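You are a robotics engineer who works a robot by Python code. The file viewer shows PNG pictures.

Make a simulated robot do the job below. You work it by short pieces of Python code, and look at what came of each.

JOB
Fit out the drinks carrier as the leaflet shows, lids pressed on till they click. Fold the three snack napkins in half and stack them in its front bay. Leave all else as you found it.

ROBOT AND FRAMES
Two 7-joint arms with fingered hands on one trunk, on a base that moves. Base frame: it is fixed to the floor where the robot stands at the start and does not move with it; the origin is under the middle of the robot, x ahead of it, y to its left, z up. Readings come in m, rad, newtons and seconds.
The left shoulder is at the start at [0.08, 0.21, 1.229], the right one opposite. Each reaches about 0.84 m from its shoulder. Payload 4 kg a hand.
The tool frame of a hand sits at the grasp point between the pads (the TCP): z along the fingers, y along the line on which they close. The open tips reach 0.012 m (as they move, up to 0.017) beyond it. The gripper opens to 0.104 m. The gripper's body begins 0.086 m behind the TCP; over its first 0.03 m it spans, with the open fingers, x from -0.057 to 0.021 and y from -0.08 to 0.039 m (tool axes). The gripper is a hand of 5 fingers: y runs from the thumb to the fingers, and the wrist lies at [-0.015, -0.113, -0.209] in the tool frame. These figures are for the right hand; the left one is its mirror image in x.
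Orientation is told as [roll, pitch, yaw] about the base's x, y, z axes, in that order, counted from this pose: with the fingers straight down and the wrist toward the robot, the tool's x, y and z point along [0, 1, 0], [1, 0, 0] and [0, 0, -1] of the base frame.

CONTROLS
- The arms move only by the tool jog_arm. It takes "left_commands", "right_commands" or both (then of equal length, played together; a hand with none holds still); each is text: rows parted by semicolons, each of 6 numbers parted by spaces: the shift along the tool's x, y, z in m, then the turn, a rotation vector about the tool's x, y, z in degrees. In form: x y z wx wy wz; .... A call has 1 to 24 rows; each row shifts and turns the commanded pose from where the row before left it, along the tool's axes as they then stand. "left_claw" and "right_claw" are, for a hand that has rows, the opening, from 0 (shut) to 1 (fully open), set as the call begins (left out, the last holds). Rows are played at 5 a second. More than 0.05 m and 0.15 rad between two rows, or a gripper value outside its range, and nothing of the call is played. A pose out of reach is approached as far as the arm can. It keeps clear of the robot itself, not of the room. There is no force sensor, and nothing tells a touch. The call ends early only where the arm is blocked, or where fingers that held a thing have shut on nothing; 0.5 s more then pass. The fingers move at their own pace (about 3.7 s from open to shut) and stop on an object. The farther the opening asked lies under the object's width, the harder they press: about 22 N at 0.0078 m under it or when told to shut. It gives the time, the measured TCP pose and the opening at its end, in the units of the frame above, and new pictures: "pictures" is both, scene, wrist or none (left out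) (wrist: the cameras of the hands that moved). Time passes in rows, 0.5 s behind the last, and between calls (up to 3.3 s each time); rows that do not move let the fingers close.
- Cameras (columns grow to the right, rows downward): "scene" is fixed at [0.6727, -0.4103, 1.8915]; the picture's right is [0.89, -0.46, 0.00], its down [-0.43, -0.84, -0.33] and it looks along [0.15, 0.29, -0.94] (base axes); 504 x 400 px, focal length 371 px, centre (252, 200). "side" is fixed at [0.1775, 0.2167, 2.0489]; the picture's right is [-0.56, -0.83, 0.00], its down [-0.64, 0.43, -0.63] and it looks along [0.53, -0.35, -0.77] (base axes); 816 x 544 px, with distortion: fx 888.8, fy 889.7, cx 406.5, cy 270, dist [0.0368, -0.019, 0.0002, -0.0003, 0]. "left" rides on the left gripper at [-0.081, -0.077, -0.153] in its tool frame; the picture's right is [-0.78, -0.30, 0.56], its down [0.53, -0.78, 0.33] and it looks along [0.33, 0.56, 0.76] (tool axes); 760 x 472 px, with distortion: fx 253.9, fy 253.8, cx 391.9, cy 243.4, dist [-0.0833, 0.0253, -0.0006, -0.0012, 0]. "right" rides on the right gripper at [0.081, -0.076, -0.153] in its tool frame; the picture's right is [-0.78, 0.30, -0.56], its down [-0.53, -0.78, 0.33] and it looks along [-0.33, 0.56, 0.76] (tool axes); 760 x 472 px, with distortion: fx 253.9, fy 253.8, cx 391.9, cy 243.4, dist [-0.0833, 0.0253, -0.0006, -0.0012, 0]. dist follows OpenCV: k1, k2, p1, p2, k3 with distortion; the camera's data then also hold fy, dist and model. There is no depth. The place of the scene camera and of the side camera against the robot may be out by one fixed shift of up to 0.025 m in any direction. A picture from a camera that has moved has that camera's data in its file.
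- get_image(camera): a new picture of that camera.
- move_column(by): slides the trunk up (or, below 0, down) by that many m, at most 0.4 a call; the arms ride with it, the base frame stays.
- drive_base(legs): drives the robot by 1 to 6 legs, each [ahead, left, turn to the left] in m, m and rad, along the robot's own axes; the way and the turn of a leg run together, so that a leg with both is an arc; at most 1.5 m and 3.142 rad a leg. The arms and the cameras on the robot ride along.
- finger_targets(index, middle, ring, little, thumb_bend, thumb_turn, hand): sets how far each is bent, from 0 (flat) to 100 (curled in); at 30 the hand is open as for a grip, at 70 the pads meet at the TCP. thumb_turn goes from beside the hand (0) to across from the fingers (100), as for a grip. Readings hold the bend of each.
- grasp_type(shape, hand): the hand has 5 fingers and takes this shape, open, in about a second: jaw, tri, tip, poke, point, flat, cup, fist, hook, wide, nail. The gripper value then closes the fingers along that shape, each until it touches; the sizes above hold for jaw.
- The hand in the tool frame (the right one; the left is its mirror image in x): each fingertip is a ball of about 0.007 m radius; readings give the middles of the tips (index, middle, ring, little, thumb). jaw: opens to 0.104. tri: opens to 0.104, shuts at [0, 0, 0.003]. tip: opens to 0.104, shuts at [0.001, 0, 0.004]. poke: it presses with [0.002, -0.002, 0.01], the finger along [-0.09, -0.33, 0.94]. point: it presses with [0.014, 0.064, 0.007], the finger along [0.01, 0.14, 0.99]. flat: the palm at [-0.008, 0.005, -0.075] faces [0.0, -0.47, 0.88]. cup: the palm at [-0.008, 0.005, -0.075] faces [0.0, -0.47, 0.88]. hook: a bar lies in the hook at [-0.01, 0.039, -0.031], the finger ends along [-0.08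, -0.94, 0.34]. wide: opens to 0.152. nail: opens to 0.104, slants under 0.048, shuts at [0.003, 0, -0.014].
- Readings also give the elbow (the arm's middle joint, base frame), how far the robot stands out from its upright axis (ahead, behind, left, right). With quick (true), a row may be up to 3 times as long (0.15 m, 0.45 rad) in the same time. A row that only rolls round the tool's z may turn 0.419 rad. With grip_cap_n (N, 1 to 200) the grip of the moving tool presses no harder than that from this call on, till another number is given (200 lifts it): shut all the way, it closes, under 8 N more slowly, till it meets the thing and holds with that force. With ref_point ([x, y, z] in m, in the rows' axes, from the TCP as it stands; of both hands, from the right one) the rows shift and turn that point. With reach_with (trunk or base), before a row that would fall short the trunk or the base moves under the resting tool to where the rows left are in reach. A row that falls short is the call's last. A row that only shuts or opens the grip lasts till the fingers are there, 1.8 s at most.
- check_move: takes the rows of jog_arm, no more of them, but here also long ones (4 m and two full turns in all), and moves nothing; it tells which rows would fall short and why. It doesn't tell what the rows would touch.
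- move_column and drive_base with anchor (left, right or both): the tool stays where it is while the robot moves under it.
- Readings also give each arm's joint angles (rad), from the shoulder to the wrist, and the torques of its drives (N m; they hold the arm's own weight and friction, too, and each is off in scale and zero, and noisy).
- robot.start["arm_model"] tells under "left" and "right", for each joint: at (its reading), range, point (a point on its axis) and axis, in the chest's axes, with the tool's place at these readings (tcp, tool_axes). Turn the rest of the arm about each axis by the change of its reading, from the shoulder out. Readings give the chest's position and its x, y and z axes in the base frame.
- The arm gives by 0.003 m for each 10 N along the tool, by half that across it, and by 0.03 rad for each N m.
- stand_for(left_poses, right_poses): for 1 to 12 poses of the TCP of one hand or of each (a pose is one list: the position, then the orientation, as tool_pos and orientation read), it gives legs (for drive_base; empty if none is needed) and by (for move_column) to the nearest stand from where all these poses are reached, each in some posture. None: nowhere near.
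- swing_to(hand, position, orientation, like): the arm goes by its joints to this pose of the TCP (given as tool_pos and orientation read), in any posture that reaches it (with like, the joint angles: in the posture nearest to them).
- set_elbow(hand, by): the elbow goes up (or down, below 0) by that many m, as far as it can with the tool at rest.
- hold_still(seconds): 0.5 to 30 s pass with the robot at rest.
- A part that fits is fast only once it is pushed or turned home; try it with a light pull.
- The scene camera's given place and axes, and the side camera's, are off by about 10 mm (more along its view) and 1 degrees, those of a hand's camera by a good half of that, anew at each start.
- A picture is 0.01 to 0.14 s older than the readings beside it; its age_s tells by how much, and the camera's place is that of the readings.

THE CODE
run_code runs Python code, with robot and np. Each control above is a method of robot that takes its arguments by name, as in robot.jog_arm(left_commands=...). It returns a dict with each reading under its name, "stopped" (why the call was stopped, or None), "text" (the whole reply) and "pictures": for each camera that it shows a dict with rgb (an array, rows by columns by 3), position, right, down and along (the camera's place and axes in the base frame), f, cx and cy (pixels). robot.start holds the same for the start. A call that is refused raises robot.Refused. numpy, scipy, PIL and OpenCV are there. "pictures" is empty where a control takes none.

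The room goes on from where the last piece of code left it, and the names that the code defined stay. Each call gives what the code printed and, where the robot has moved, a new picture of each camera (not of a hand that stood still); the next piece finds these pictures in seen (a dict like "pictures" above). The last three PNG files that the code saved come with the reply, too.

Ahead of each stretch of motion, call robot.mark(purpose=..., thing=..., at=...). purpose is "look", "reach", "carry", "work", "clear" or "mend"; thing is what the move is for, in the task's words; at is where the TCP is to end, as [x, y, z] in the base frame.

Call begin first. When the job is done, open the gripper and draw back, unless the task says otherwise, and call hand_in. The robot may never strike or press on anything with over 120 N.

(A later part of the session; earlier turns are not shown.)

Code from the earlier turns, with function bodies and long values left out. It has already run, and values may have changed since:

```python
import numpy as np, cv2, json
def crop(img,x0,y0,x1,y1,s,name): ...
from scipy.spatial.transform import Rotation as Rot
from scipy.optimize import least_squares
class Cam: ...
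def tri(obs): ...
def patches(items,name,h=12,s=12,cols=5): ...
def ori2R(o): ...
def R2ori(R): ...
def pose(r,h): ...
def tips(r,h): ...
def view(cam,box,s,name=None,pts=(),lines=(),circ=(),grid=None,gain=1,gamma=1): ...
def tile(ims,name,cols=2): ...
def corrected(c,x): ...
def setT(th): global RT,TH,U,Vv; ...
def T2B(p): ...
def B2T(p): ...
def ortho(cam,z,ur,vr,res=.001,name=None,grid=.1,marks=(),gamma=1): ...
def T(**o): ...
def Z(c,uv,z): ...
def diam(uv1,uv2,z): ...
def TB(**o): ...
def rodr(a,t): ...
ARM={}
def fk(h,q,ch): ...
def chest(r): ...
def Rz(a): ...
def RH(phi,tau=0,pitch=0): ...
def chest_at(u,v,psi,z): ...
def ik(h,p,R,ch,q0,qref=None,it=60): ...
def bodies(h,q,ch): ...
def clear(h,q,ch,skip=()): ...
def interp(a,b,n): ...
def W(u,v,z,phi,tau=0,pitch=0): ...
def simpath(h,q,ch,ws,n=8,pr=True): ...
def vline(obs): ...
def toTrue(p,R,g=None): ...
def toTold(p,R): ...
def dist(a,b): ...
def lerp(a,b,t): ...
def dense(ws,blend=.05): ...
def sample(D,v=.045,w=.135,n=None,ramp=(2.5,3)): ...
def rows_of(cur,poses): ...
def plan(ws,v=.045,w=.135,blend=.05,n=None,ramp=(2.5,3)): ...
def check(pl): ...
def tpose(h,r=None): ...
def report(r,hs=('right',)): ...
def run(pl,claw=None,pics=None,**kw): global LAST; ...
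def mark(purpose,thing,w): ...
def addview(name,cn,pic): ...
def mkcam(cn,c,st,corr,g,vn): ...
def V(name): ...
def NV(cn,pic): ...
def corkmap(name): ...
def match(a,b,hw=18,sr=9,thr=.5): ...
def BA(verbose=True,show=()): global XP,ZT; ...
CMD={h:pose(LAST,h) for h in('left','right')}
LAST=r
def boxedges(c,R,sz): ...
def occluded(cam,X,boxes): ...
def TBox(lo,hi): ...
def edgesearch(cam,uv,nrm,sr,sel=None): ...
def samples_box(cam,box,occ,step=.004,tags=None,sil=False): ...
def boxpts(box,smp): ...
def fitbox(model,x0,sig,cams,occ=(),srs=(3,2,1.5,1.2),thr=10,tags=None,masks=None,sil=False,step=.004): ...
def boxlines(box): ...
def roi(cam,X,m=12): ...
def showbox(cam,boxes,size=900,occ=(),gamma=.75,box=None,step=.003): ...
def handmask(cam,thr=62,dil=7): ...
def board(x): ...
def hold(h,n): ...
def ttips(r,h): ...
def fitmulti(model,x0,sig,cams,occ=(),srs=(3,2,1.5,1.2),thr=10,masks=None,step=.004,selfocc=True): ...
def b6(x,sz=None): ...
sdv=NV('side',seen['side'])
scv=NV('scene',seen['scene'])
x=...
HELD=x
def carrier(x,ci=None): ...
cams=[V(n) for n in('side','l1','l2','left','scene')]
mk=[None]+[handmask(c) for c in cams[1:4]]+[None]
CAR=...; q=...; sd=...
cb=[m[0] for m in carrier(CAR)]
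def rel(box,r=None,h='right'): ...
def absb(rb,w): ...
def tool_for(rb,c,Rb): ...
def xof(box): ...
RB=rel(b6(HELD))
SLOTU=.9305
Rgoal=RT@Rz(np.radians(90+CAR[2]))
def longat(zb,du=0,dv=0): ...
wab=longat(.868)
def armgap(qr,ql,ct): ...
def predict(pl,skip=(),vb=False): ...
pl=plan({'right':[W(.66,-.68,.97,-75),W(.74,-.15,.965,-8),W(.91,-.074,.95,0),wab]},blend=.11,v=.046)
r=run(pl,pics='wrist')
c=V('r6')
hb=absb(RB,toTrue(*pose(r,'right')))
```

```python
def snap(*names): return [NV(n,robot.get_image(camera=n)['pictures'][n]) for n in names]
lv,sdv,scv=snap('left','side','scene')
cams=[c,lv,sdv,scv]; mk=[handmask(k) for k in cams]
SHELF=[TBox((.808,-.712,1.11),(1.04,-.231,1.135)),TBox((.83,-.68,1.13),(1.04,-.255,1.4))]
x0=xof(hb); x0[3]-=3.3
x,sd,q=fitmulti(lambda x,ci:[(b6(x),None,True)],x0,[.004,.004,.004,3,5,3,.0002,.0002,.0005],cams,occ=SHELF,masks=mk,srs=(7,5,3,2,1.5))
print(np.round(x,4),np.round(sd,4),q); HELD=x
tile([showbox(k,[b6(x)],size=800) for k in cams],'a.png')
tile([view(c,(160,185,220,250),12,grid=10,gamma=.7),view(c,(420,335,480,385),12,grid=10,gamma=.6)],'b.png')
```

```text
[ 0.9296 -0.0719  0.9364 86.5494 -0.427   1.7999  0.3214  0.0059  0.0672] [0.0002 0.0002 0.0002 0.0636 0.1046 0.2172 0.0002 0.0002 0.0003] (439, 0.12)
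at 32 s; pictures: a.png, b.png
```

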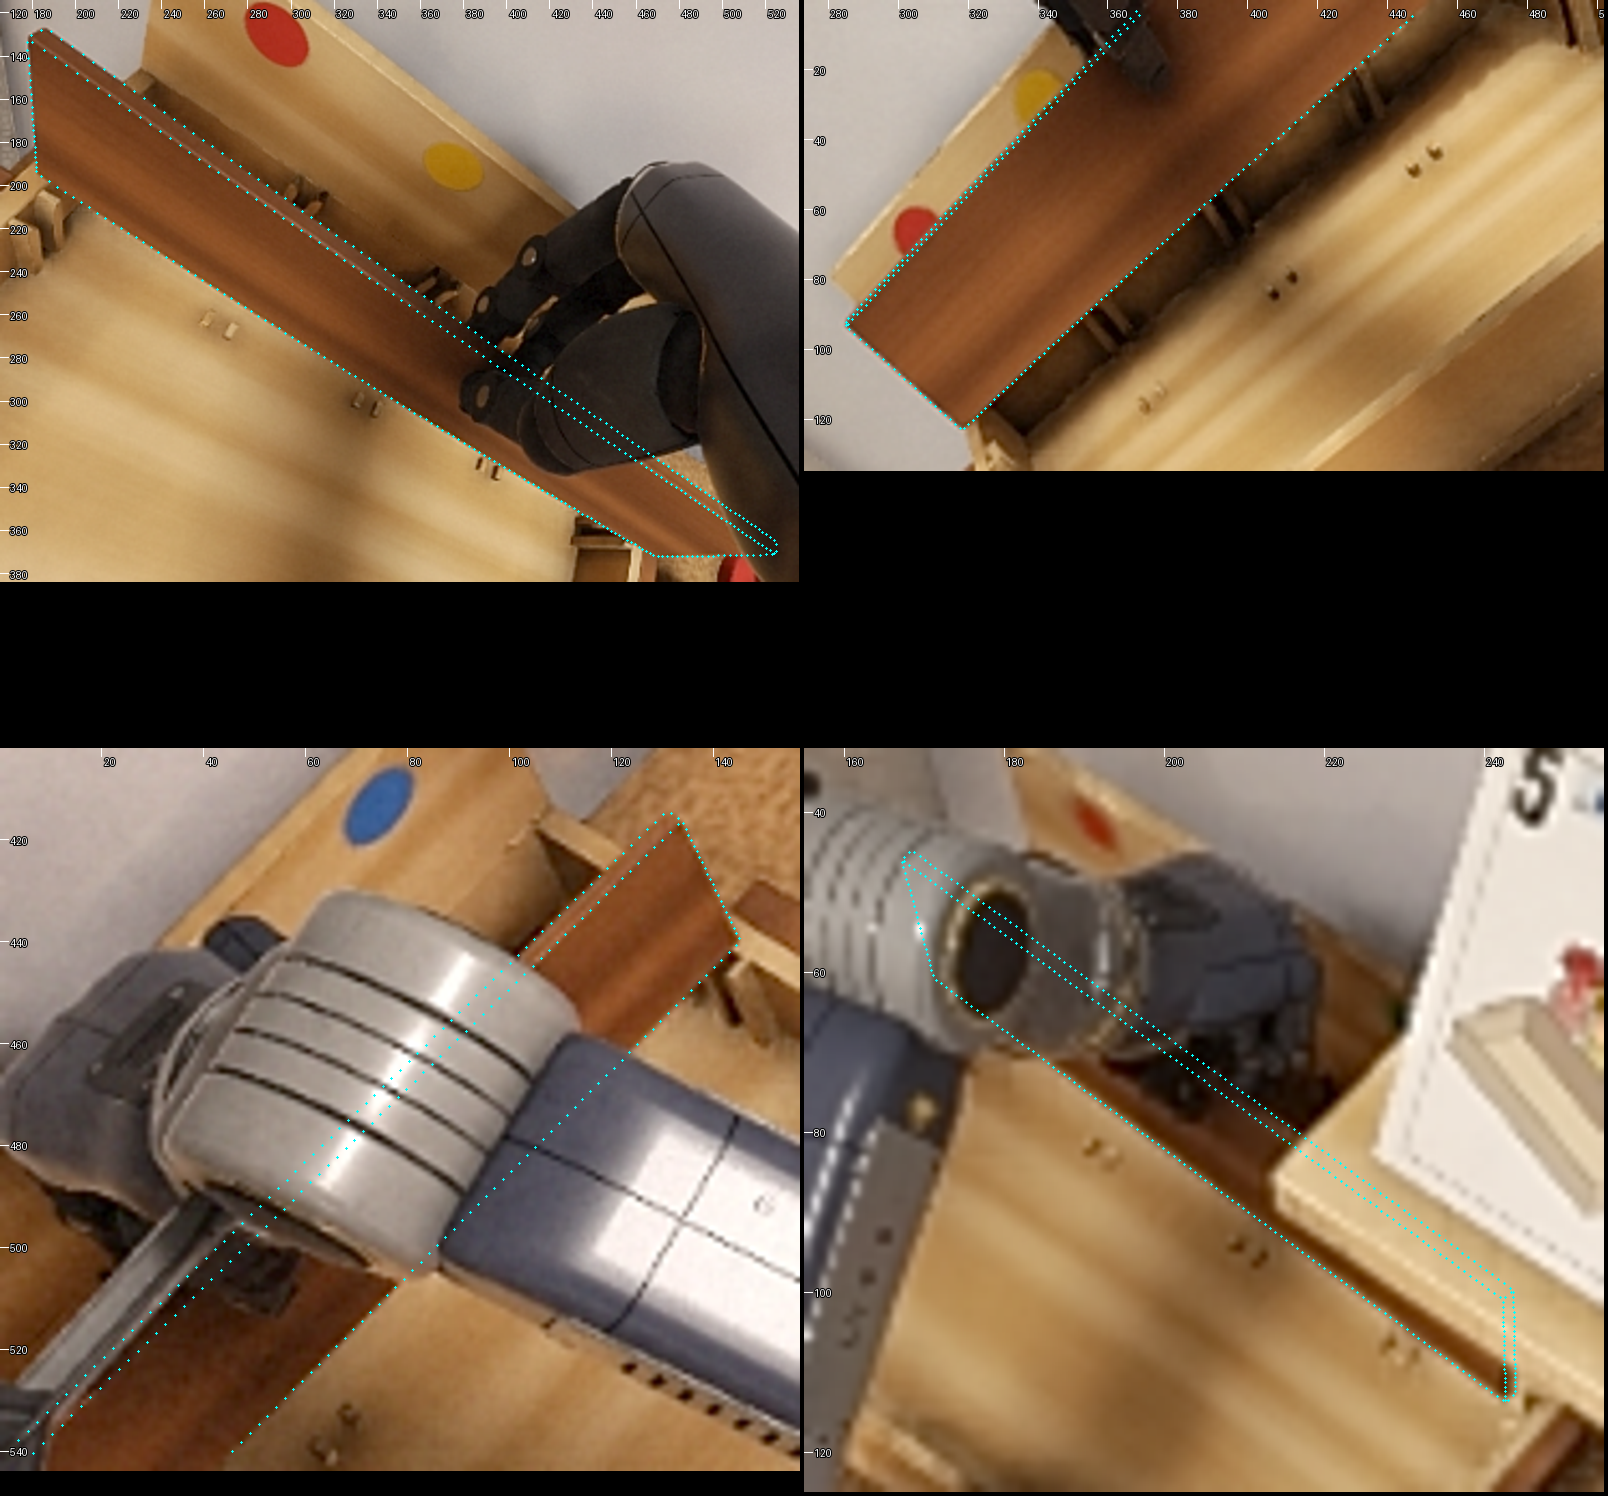

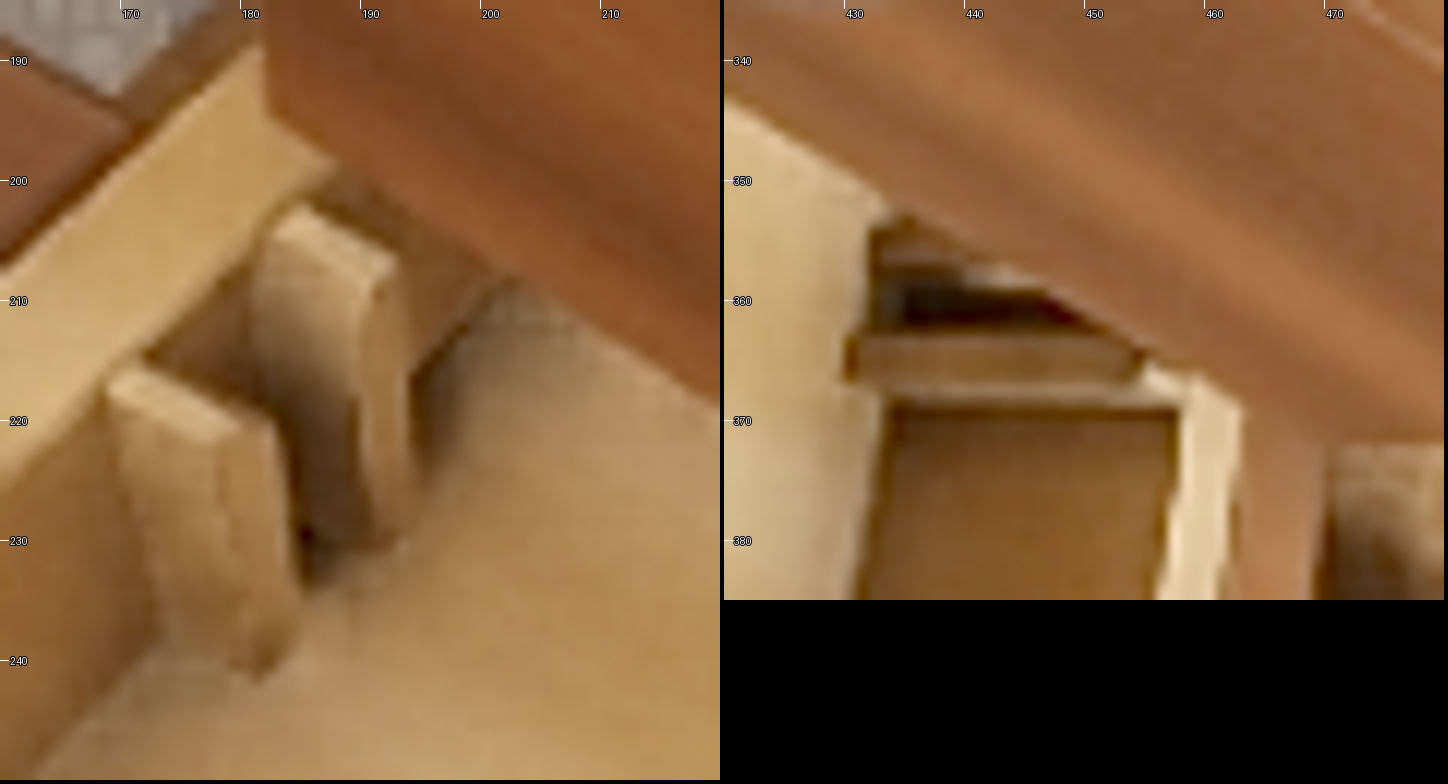

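```python
print(Z('r6',[(174.5,218.8),(187.7,205.3)],.8485),Z('r6',[(181.5,242),(185,238.5),(190,231.3),(193.5,228.7)],.8084))
print(Z('r6',[(457,366.8)],.8485),Z('r6',[(430,366.8),(430,363.2),(432,357),(432,353.5)],.8084))
print(Z('side',[(137.1,440.2),(144.8,445.6)],.8485))
print(Z('r6',[(261.5,261.5),(272,267.5),(331.5,299.5),(339.7,303.5),(388,329),(395,332.5)],.8115))
RB=rel(b6(HELD))
w1=longat(.856)
r=run(plan({'right':[w1]},n=4),pics='wrist'); print(r['right_fingertips'])
def refit(x0,cn=('right','left','side','scene'),srs=(4,2.5,1.5),occ=None,sig=(.003,.003,.003,2,3,2)):
    global cams
    cams=snap(*cn); mk=[handmask(k) for k in cams]
    x,sd,q=fitmulti(lambda x,ci:[(b6(x),None,True)],x0,list(sig)+[.0002,.0002,.0003],cams,occ=SHELF+cb if occ is None else occ,masks=mk,srs=srs,step=.002 if x0[6]<.1 else .004)
    print('fit',np.round(x,4),np.round(sd[:6],4),q); return x
def corners(x):
    c,R,sz=b6(x); return np.round([B2T(c+R@[s*sz[0]/2,0,-sz[2]/2]) for s in(1,-1)],4)
HELD=refit(xof(absb(RB,toTrue(*pose(r,'right'))))); print(corners(HELD))
tile([view(cams[0],(150,120,230,230),8,grid=10,gamma=.7),view(cams[0],(420,325,500,405),8,grid=10,gamma=.6),view(cams[2],(110,410,170,470),11,grid=10,gamma=.7)],'b.png',cols=3)
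```

```text
[[0.9219 0.0865 0.8485]
 [0.9368 0.0867 0.8485]] [[0.9195 0.0819 0.8084]
 [0.9238 0.0817 0.8084]
 [0.9317 0.0827 0.8084]
 [0.9355 0.0821 0.8084]]
[[ 0.9218 -0.236   0.8485]] [[ 0.919  -0.229   0.8084]
 [ 0.9233 -0.2278  0.8084]
 [ 0.9319 -0.2292  0.8084]
 [ 0.9362 -0.2281  0.8084]]
[[ 0.9379 -0.2326  0.8485]
 [ 0.9217 -0.2318  0.8485]]
[[ 0.9384  0.0153  0.8115]
 [ 0.9381  0.0036  0.8115]
 [ 0.938  -0.0678  0.8115]
 [ 0.9384 -0.0784  0.8115]
 [ 0.9379 -0.1485  0.8115]
 [ 0.938  -0.1597  0.8115]]
right t 33.2 uvz [ 0.9325 -0.0733  0.9144] err mm [-0.   0.7  0.7] deg [-0.12  0.07 -0.07] grip 0.0 q [ 0.36  0.62  0.11  1.39 -0.2  -1.31  0.16] elb [ 0.55 -0.14  0.97] chest z 1.2286
[[0.0088, -0.0005, 0.0019], [-0.0104, 0.0084, 0.0049], [-0.0249, -0.0041, -0.0659], [-0.0365, -0.0058, -0.0704], [-0.0086, -0.0094, 0.0018]]
fit [ 0.9305 -0.0732  0.9267 90.5262  1.0566 -1.2599  0.3214  0.0059  0.0672] [0.0004 0.0007 0.0005 0.1734 0.3028 0.3989] (154, 0.59)
[[ 0.9304  0.0887  0.8625]
 [ 0.9335 -0.2327  0.8566]]
at 33 s; pictures: scene, right, side, b.png
```

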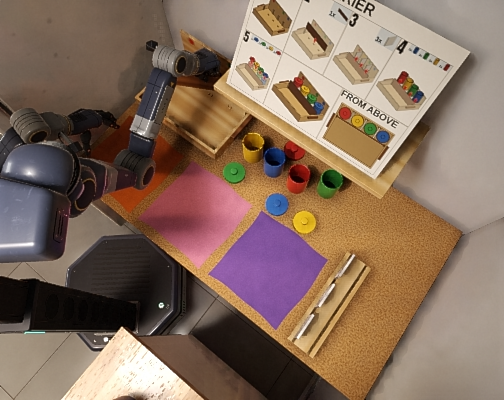

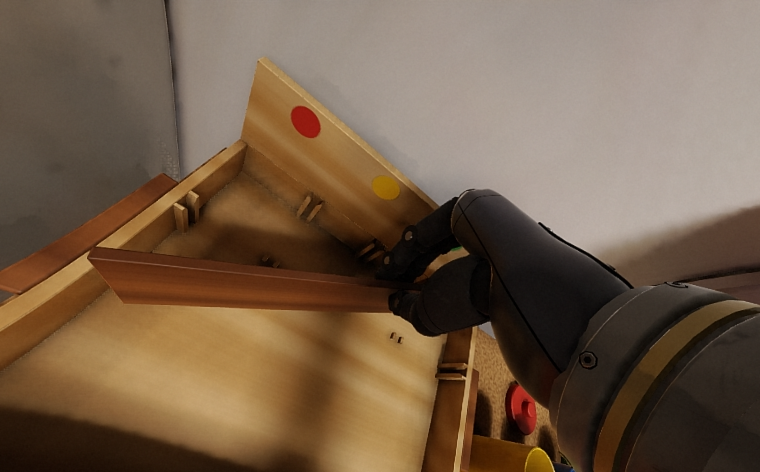

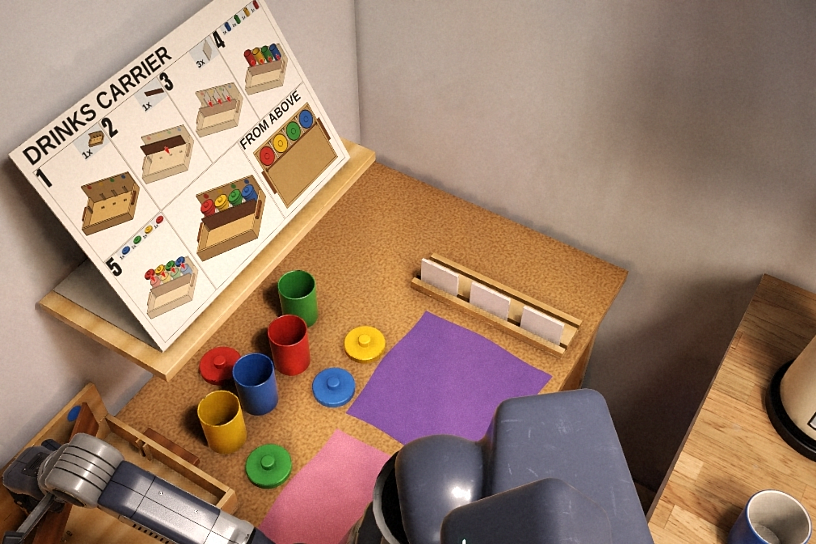

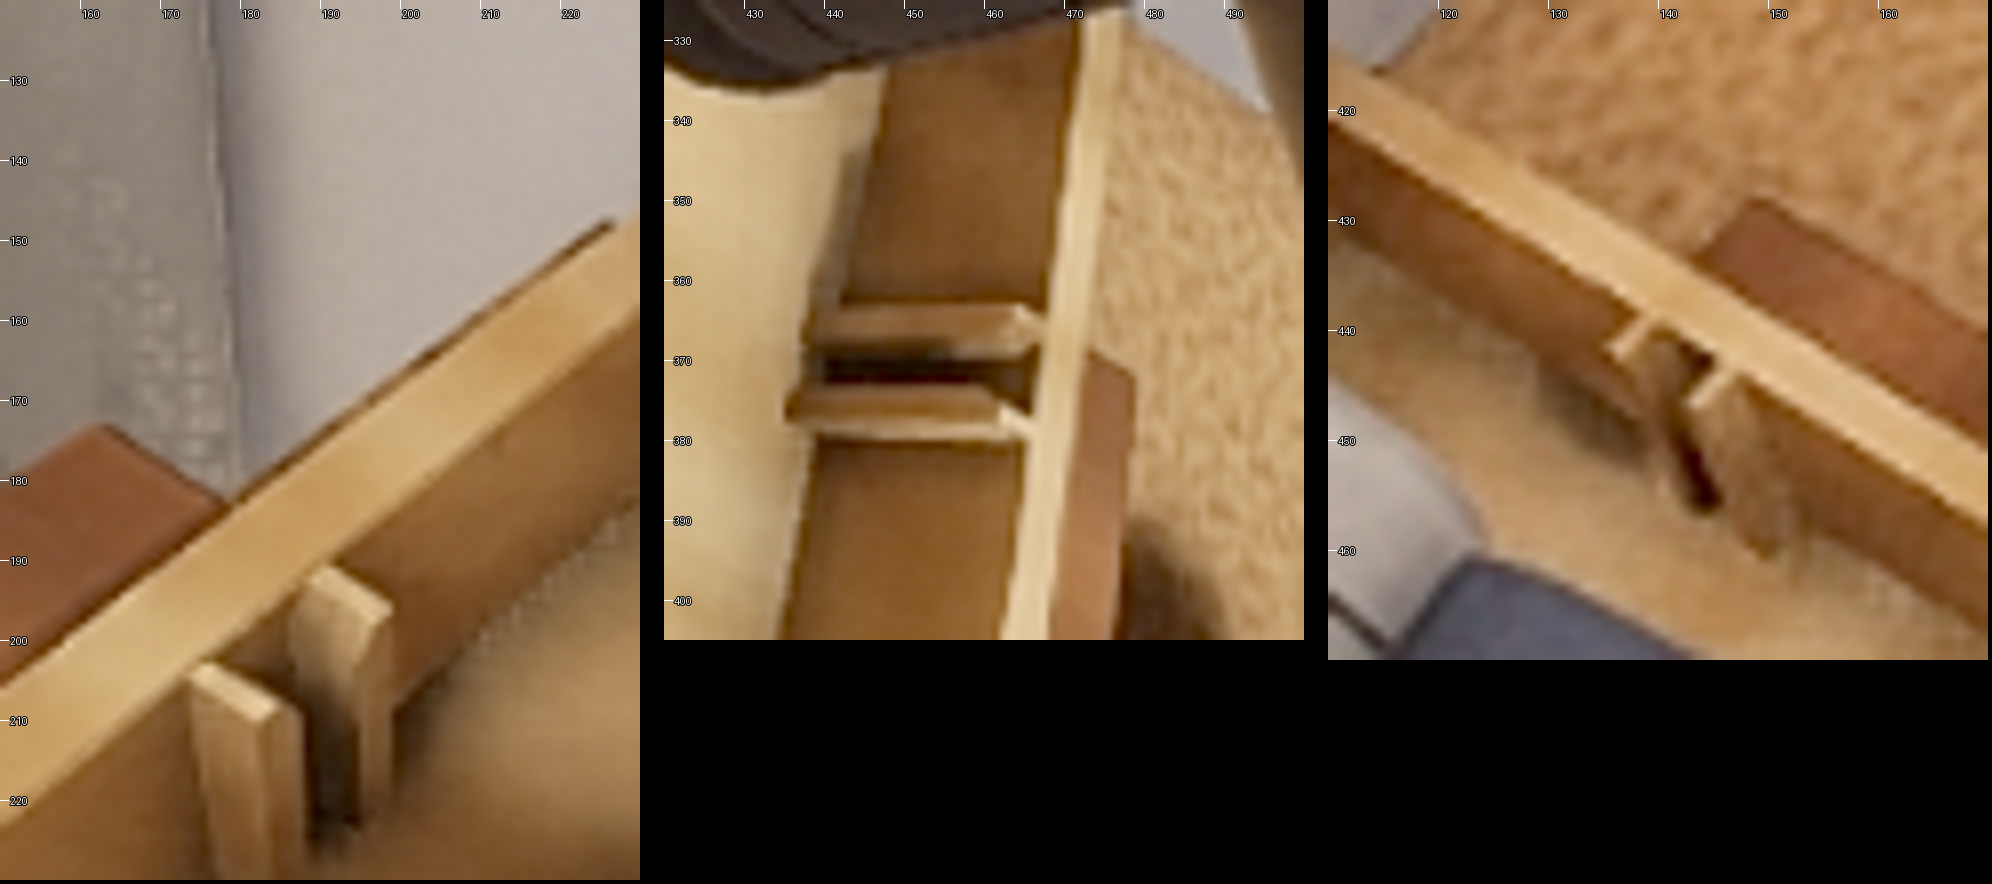

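```python
print(LAST['right_bend'],LAST['right_fingertips'])
c=cams[0]; addview('r7','right',robot.get_image(camera='right')['pictures']['right'])
print(B2T(c.onz([(88,256),(96,247.5),(380,281)],.924)),B2T(c.onz([(125,303),(385,312)],.857)))
HELD=refit([.93,-.073,.924,120,0,0,.3215,.006,.0672],srs=(14,10,6,3,2,1.5),sig=(.005,.005,.005,5,8,5),occ=SHELF); print(corners(HELD))
tile([showbox(k,[b6(HELD)],size=900) for k in cams],'a.png')
view(c,(350,210,470,340),9,'b.png',gamma=.45,circ=[(t,.007) for t in ttips(LAST,'right')[[0,1,4]]])
```

```text
[72.0, 69.0, 100.0, 100.0, 68.0, 100.0] [[0.0088, -0.0005, 0.0019], [-0.0104, 0.0084, 0.0049], [-0.0249, -0.0041, -0.0659], [-0.0365, -0.0058, -0.0704], [-0.0086, -0.0094, 0.0018]]
[[ 0.85569498  0.06551733  0.924     ]
 [ 0.8596138   0.06632883  0.924     ]
 [ 0.92200208 -0.05673279  0.924     ]] [[ 0.85069438  0.06187983  0.857     ]
 [ 0.93624404 -0.10426142  0.857     ]]
fit [  0.9276  -0.0767   0.924  118.6375   0.1911   0.9814   0.3215   0.006    0.0674] [0.0003 0.0003 0.0003 0.0888 0.1649 0.2445] (275, 0.3)
[[ 0.8494  0.0646  0.8583]
 [ 1.0034 -0.2176  0.8548]]
at 33 s; pictures: a.png, b.png
```

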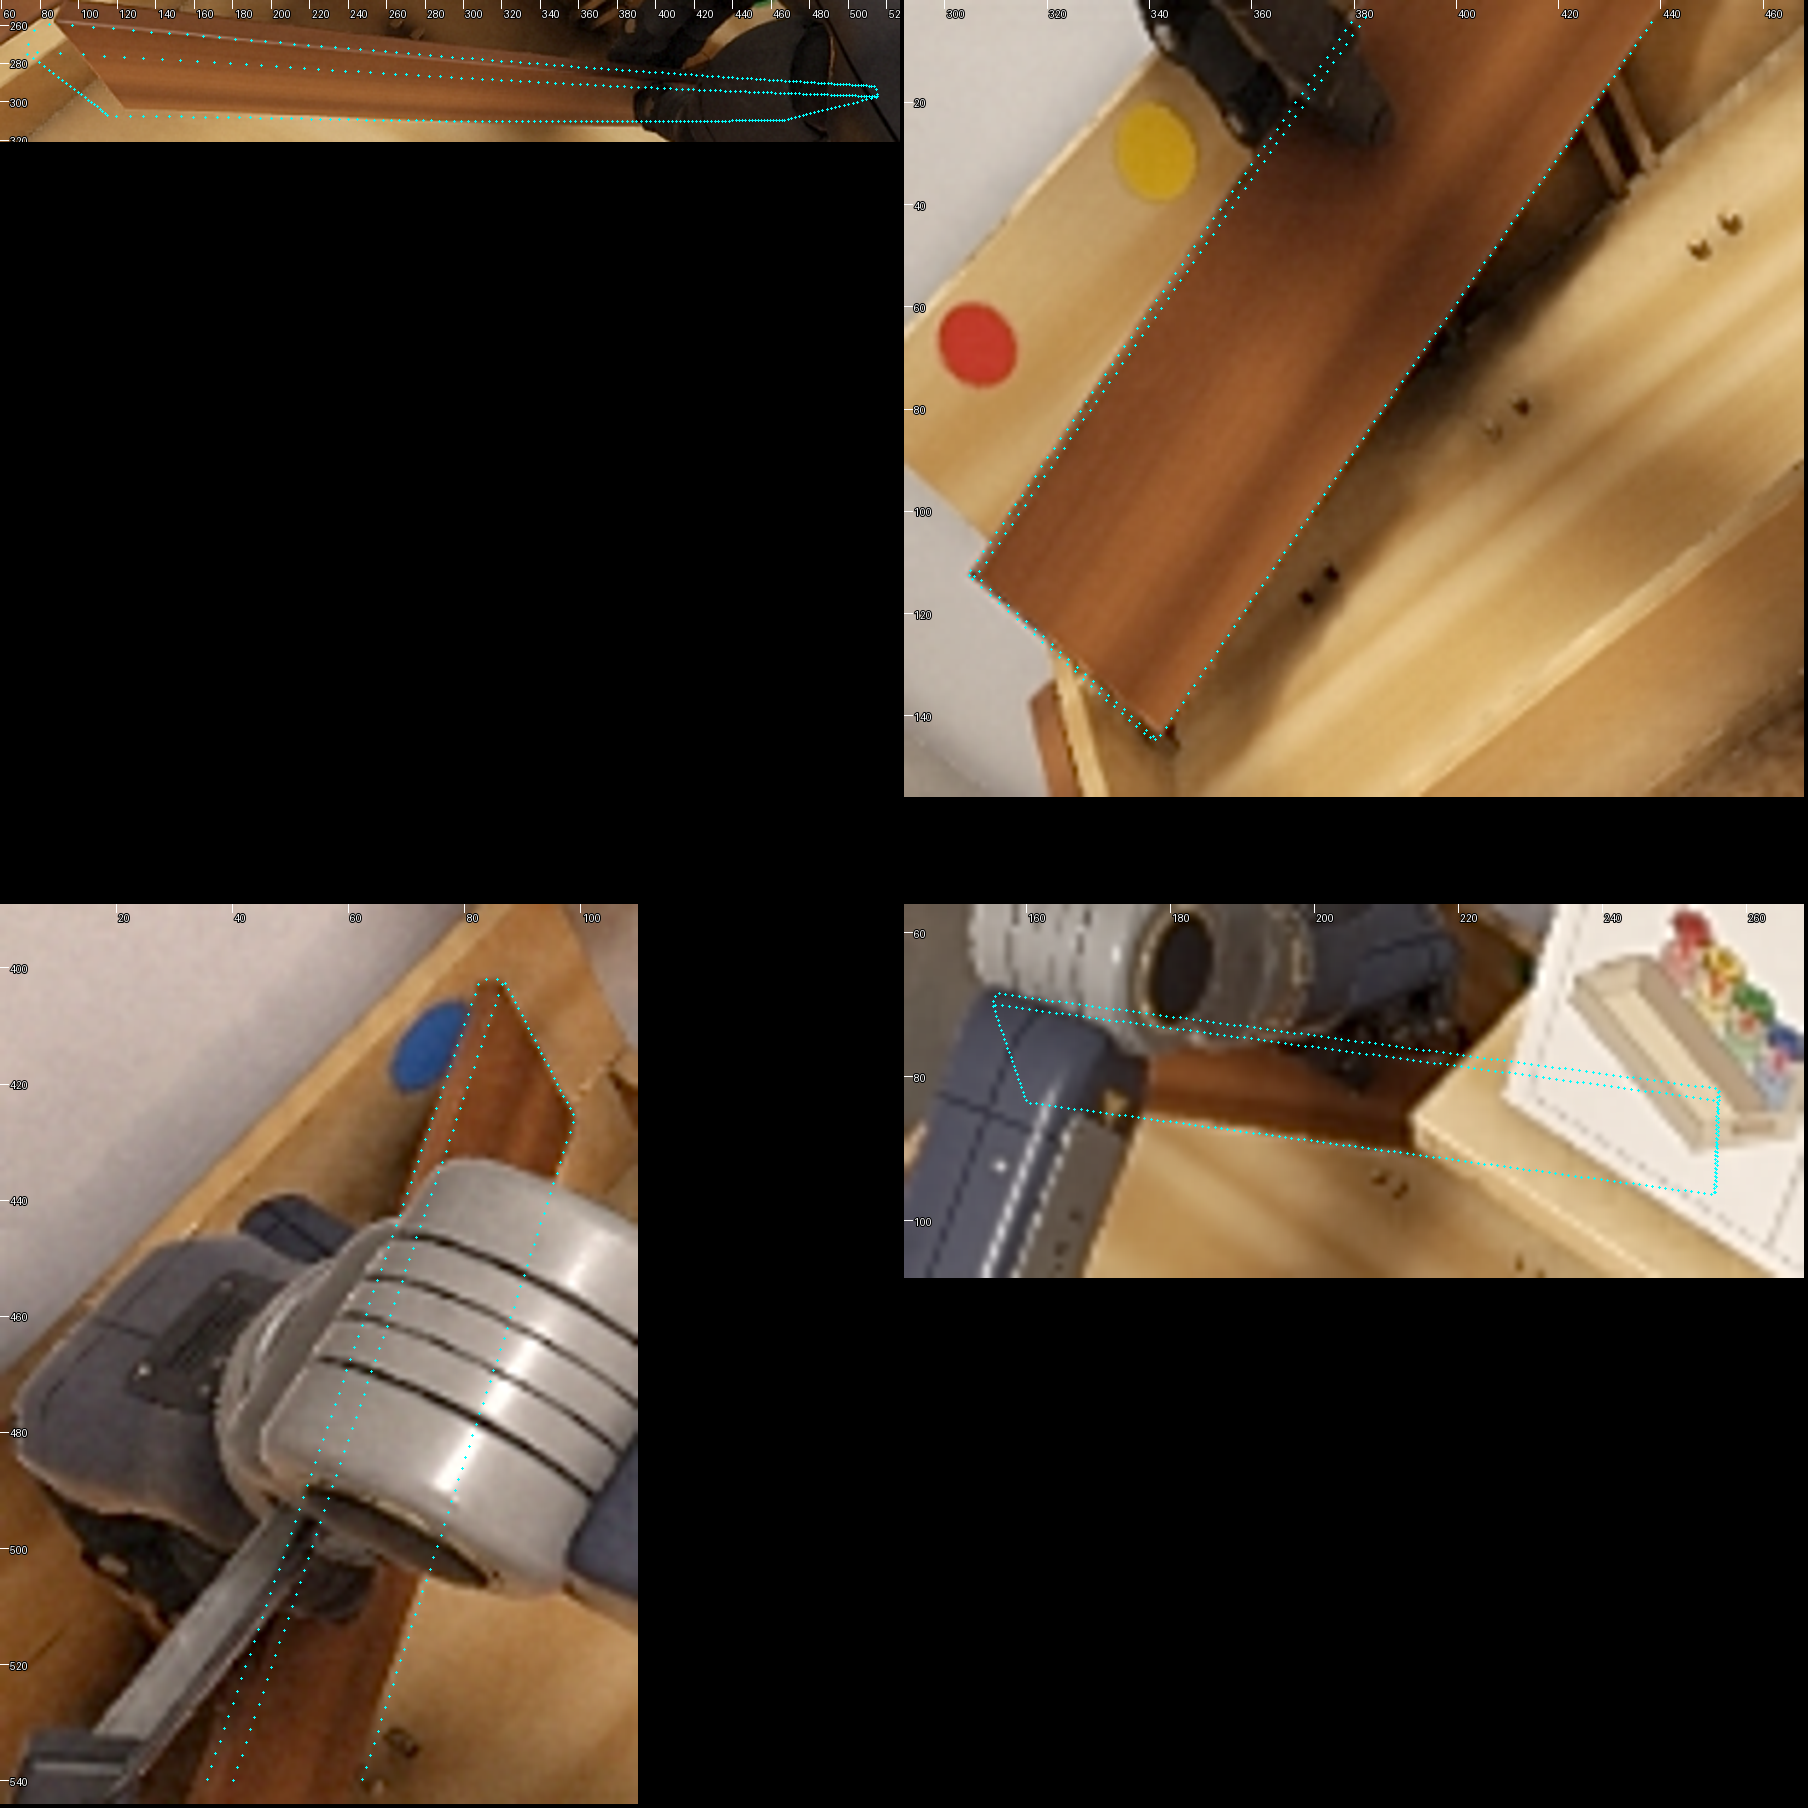

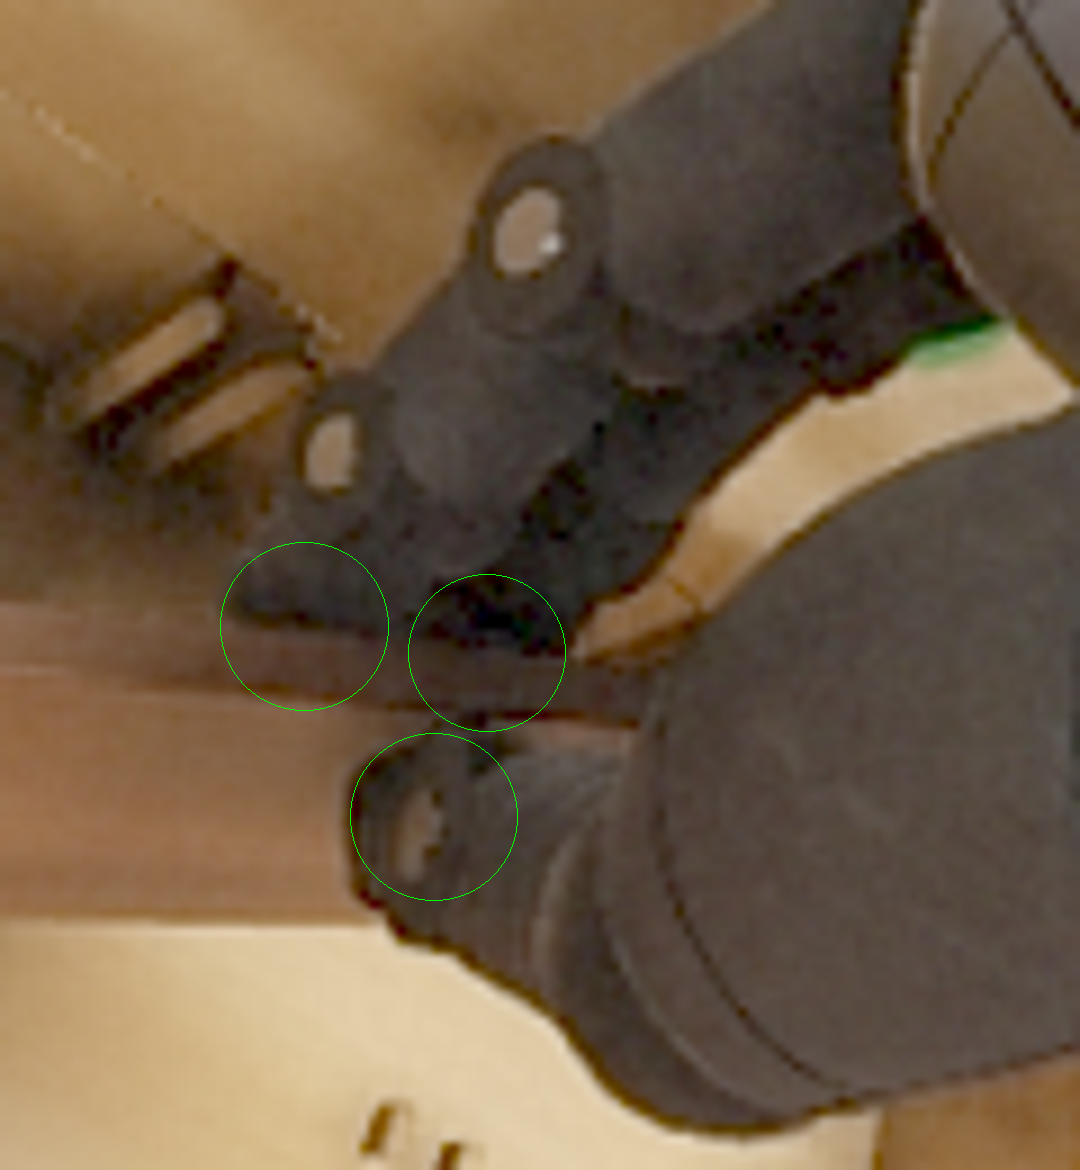

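```python
mark('mend','long divider',W(.928,-.073,.92,0))
cur=toTrue(*CMD['right'])
r=run(plan({'right':[(cur[0]+T2B([-.003,0,.004]),cur[1])]},n=4),pics='wrist',grip_cap_n=10); print(r['right_fingertips'],r['right_bend'])
```

```text
right t 34.2 uvz [ 0.9301 -0.0738  0.9182] err mm [0.6 0.2 0.5] deg [-0.12  0.07 -0.07] grip 0.0 q [ 0.36  0.62  0.11  1.41 -0.2  -1.33  0.16] elb [ 0.55 -0.14  0.97] chest z 1.2286
[[0.0083, 0.0048, 0.004], [-0.0084, 0.0067, 0.0035], [-0.0249, -0.0041, -0.0659], [-0.0365, -0.0058, -0.0704], [-0.0028, -0.0099, 0.0034]] [70.0, 70.0, 100.0, 100.0, 69.0, 100.0]
at 34 s; pictures: scene, right, side
```

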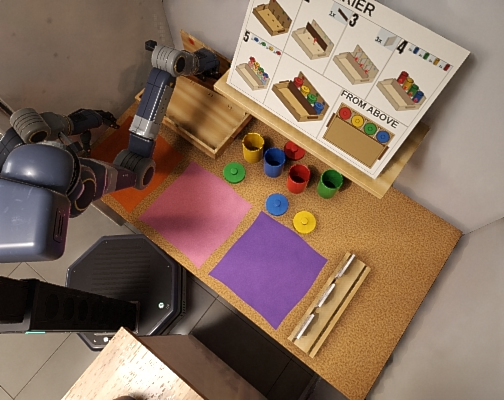

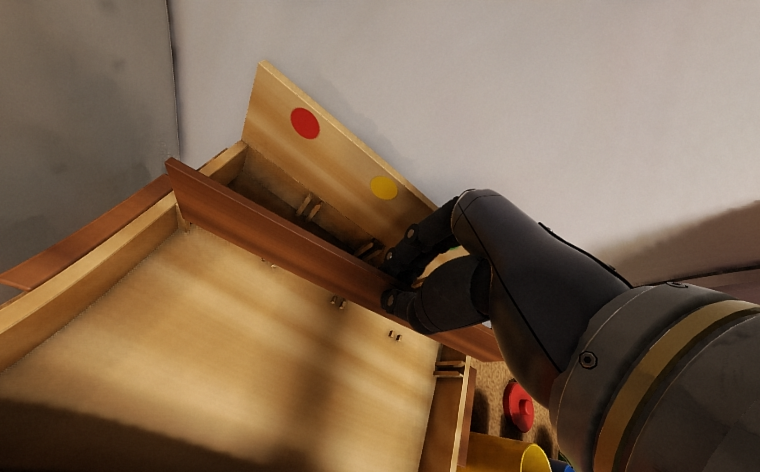

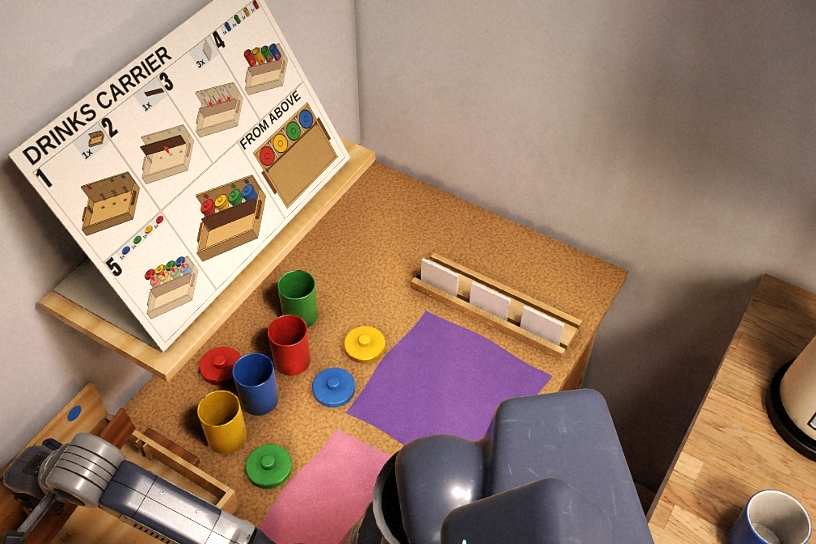

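```python
rr=robot.get_image(camera='right'); print(rr.get('time_s'),rr.get('right_fingertips'))
c=NV('right',rr['pictures']['right'])
print(B2T(c.onz([(165,162),(171,157),(380,272)],.928)),B2T(c.onz([(185,222),(380,308),(470,358)],.861)))
print('guides',Z('r7',[(179.2,206.7),(192.7,194.5)],.8485),Z('r7',[(463.5,378),(466,365.3)],.8485))
HELD=refit([.927,-.074,.927,95,0,0,.3215,.006,.0672],srs=(12,8,5,3,2,1.5),sig=(.005,.005,.005,5,8,5),occ=SHELF); print(corners(HELD))
tile([showbox(k,[b6(HELD)],size=900) for k in cams[:3]],'a.png')
```

```text
None None
[[ 0.90591316  0.07850939  0.928     ]
 [ 0.91015541  0.07894257  0.928     ]
 [ 0.92556428 -0.05459169  0.928     ]] [[ 0.908748    0.07243275  0.861     ]
 [ 0.93460084 -0.09803802  0.861     ]
 [ 0.94014948 -0.23179282  0.861     ]]
guides [[0.9218 0.0864 0.8485]
 [0.9361 0.087  0.8485]] [[ 0.9209 -0.2346  0.8485]
 [ 0.936  -0.2359  0.8485]]
fit [ 0.9266 -0.073   0.9272 94.1197 -5.0683 -2.4944  0.3214  0.0059  0.0673] [0.0002 0.0002 0.0002 0.0625 0.1191 0.2201] (373, 0.12)
[[ 0.9186  0.0807  0.8456]
 [ 0.9404 -0.2387  0.8749]]
at 34 s; pictures: a.png
```

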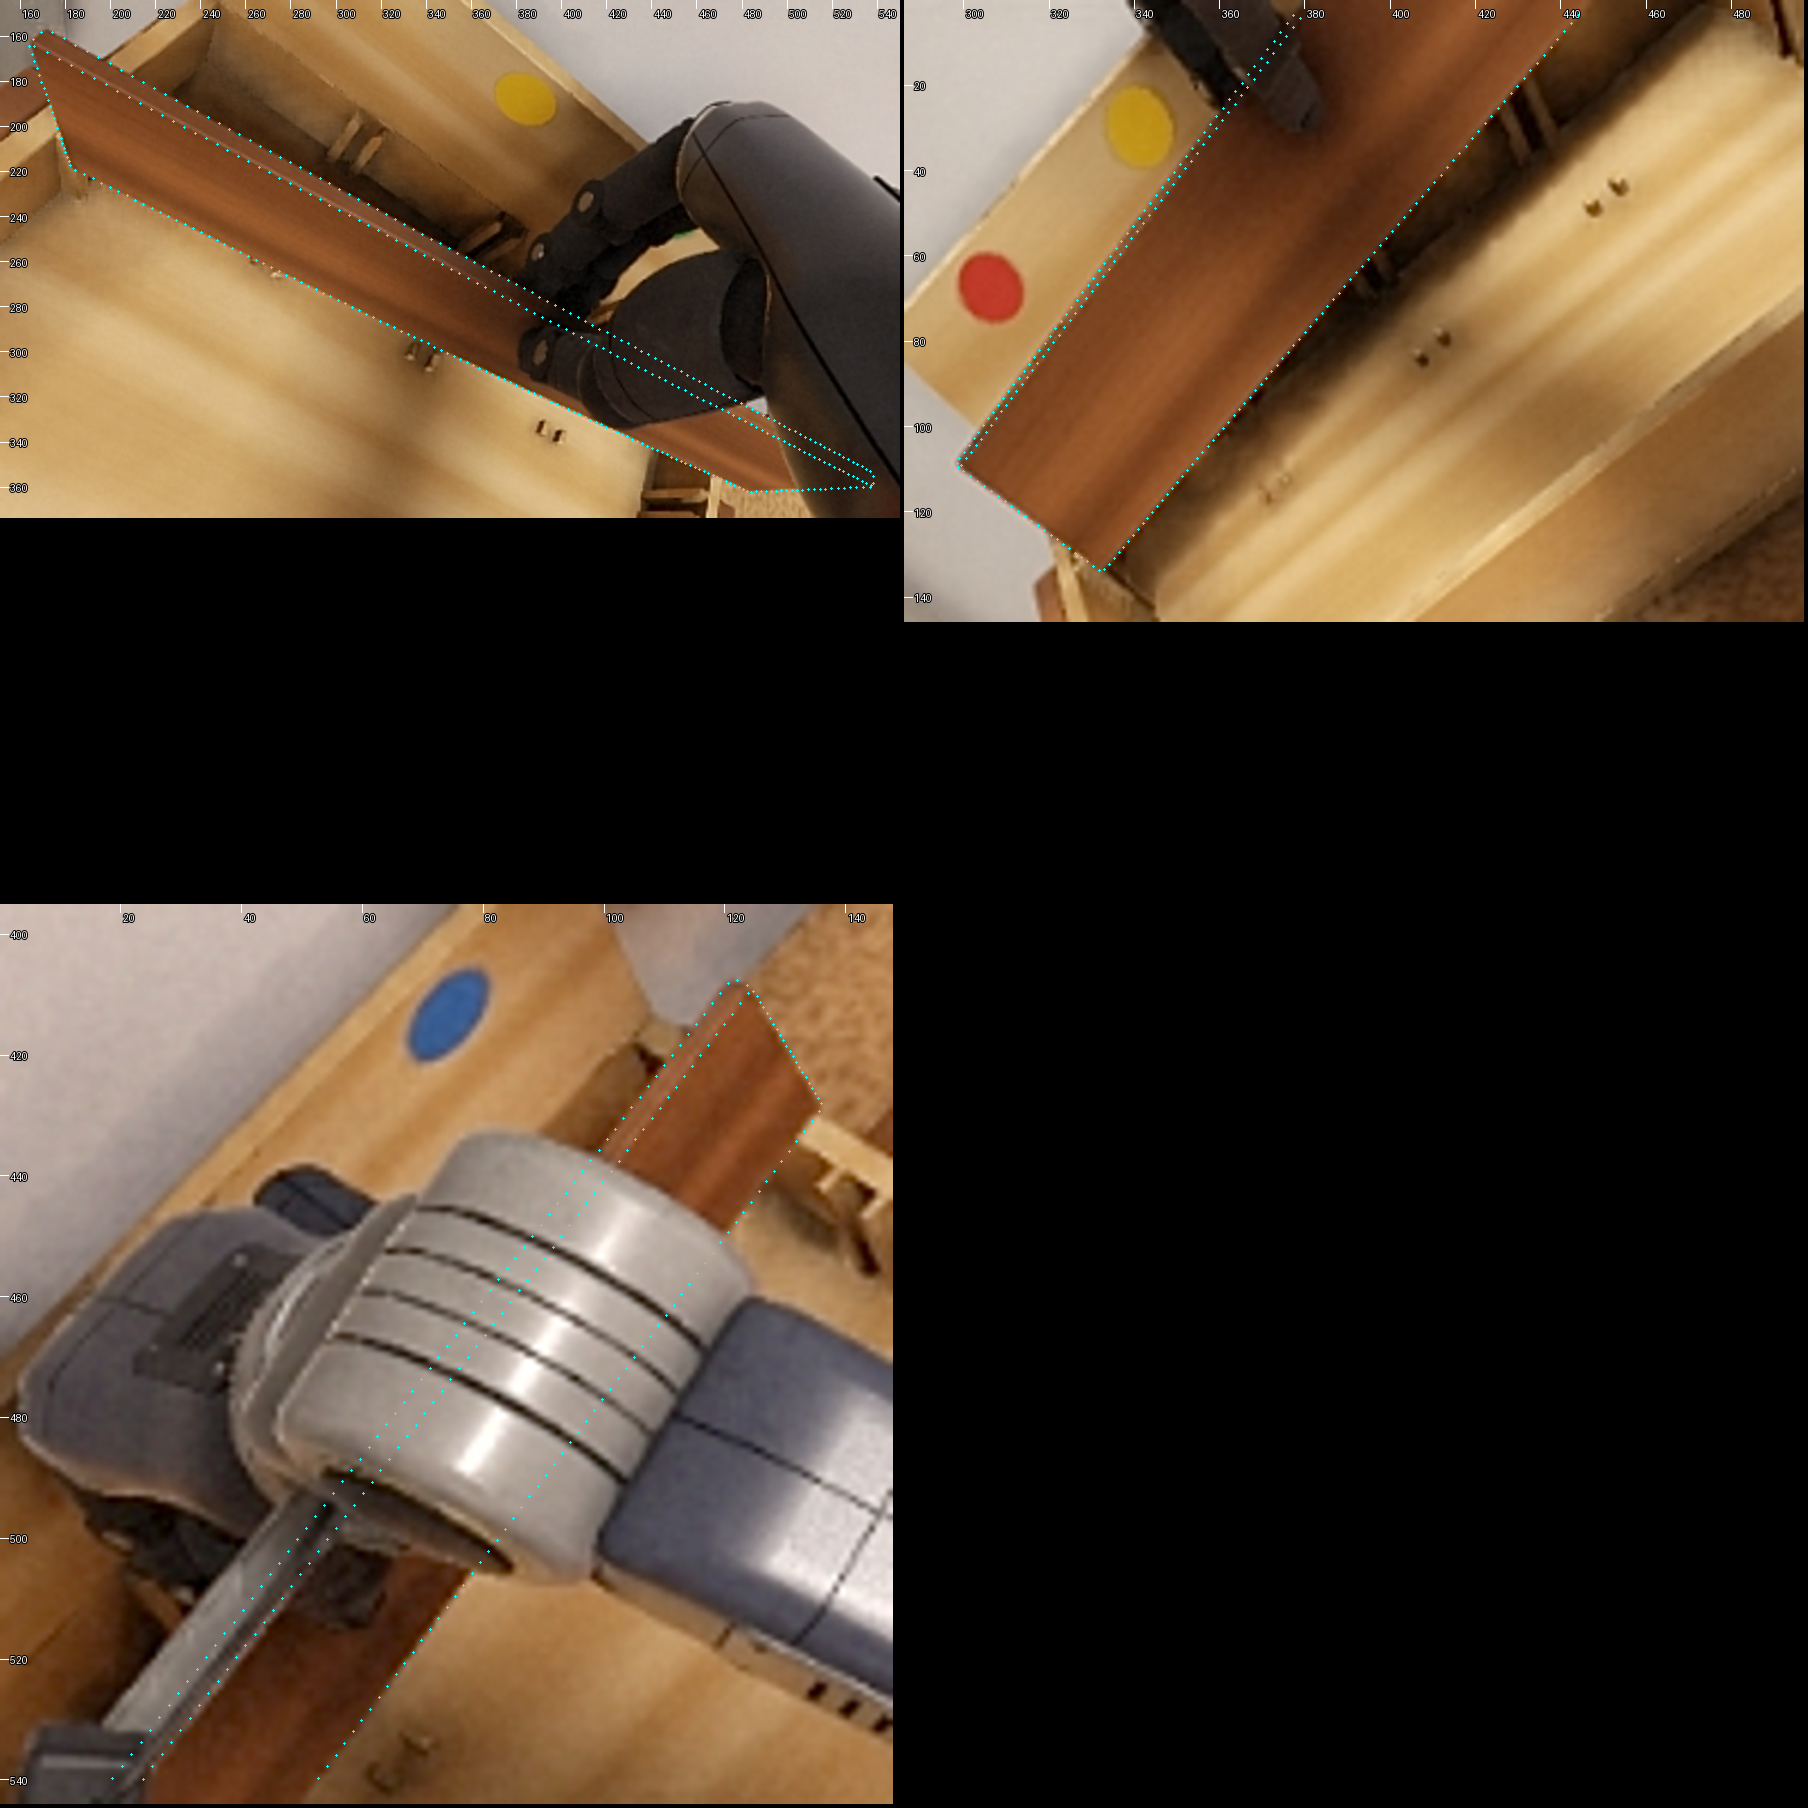

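```python
SLOTU=.9287
RB=rel(b6(HELD))
w1=tool_for(RB,T2B([SLOTU,CAR[1],.861+.0336]),RT@Rz(np.radians(93)))
r=run(plan({'right':[w1]},n=5),pics='wrist'); print(r['right_fingertips'])
HELD=refit([SLOTU,CAR[1],.928,91.5,0,0,.3215,.006,.0672],srs=(12,8,5,3,2,1.5),sig=(.005,.005,.005,5,8,5),occ=SHELF); print(corners(HELD))
tile([showbox(k,[b6(HELD)],size=700) for k in cams[:3]],'a.png',cols=3)
```

```text
right t 35.4 uvz [ 0.9322 -0.0732  0.9204] err mm [ 0.4 -0.5  1.3] deg [-0.29  0.05  0.11] grip 0.0 q [ 0.38  0.65  0.14  1.38 -0.13 -1.36  0.16] elb [ 0.55 -0.14  0.98] chest z 1.2286
[[0.0083, 0.0048, 0.004], [-0.0084, 0.0067, 0.0035], [-0.0249, -0.0041, -0.0659], [-0.0365, -0.0058, -0.0704], [-0.0015, -0.0112, 0.0029]]
fit [ 0.9291 -0.0719  0.9293 92.9651 -6.1118  1.3163  0.3214  0.0059  0.0672] [0.0002 0.0002 0.0002 0.0675 0.119  0.2388] (354, 0.12)
[[ 0.9188  0.0805  0.8456]
 [ 0.9362 -0.2386  0.8794]]
at 35 s; pictures: scene, right, side
```

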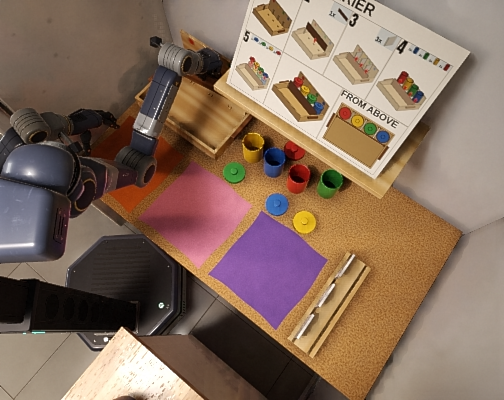

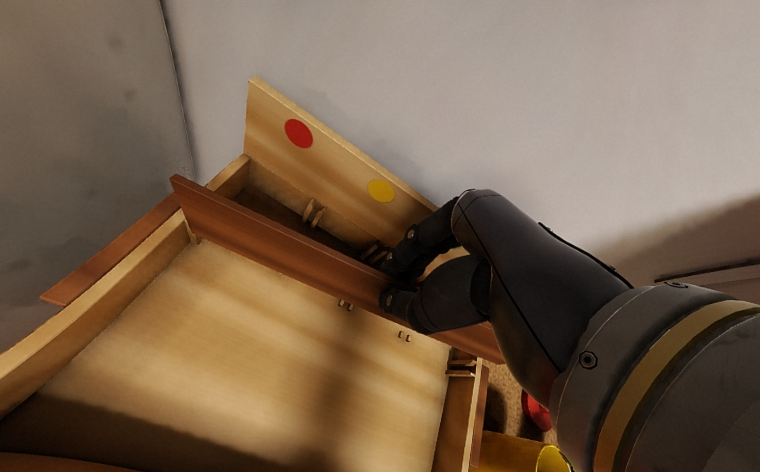

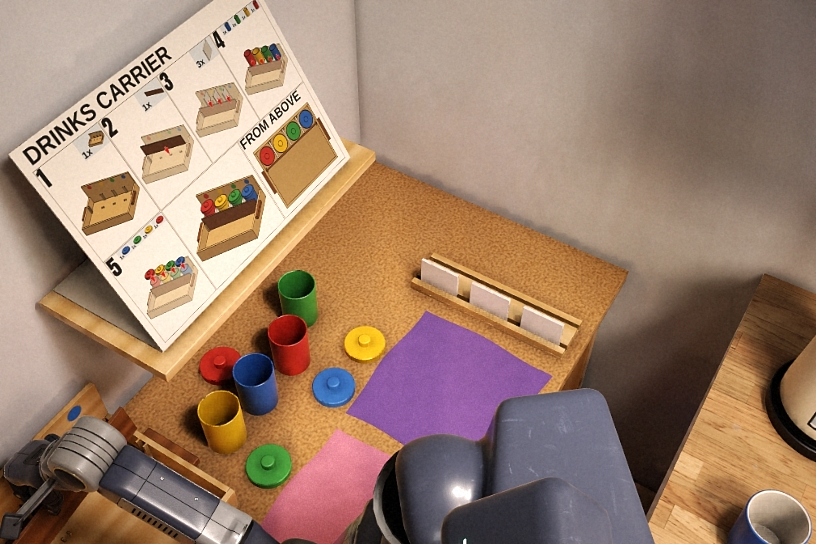

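```python
cur=toTrue(*CMD['right']); Rr=Rot.from_rotvec(U*np.radians(5)).as_matrix()
ws=[(cur[0]+T2B([0,-.004,.001]),cur[1]),(cur[0]+T2B([0,-.003,.011]),Rr@cur[1])]
r=run(plan({'right':ws},n=6,blend=.001,ramp=(1,2)),pics='wrist'); print(r['right_fingertips'])
c=NV('right',r['pictures']['right'])
HELD=refit([SLOTU,CAR[1]-.003,.939,91,0,0,.3215,.006,.0672],srs=(14,9,5,3,2,1.5),sig=(.005,.005,.005,5,8,5),occ=SHELF); print(corners(HELD))
tile([showbox(k,[b6(HELD)],size=700) for k in cams[:3]],'c.png',cols=3)
```

```text
right t 37.1 uvz [ 0.9314 -0.0755  0.9304] err mm [-0.4  0.2  0.3] deg [-0.08 -0.21 -0.08] grip 0.0 q [ 0.4   0.65  0.19  1.42 -0.04 -1.37  0.14] elb [ 0.55 -0.14  0.98] chest z 1.2286
[[0.0082, 0.0057, 0.0038], [-0.0075, 0.0042, 0.0015], [-0.0249, -0.0041, -0.0659], [-0.0365, -0.0058, -0.0704], [0.0017, -0.0108, 0.0032]]
fit [ 0.9327 -0.0803  0.9368 89.6985  2.4629 -1.9897  0.3215  0.006   0.0671] [0.0004 0.0004 0.0003 0.1858 0.1962 0.4199] (260, 0.42)
[[ 0.9357  0.0832  0.8768]
 [ 0.9345 -0.238   0.8629]]
at 37 s; pictures: scene, right, side
```

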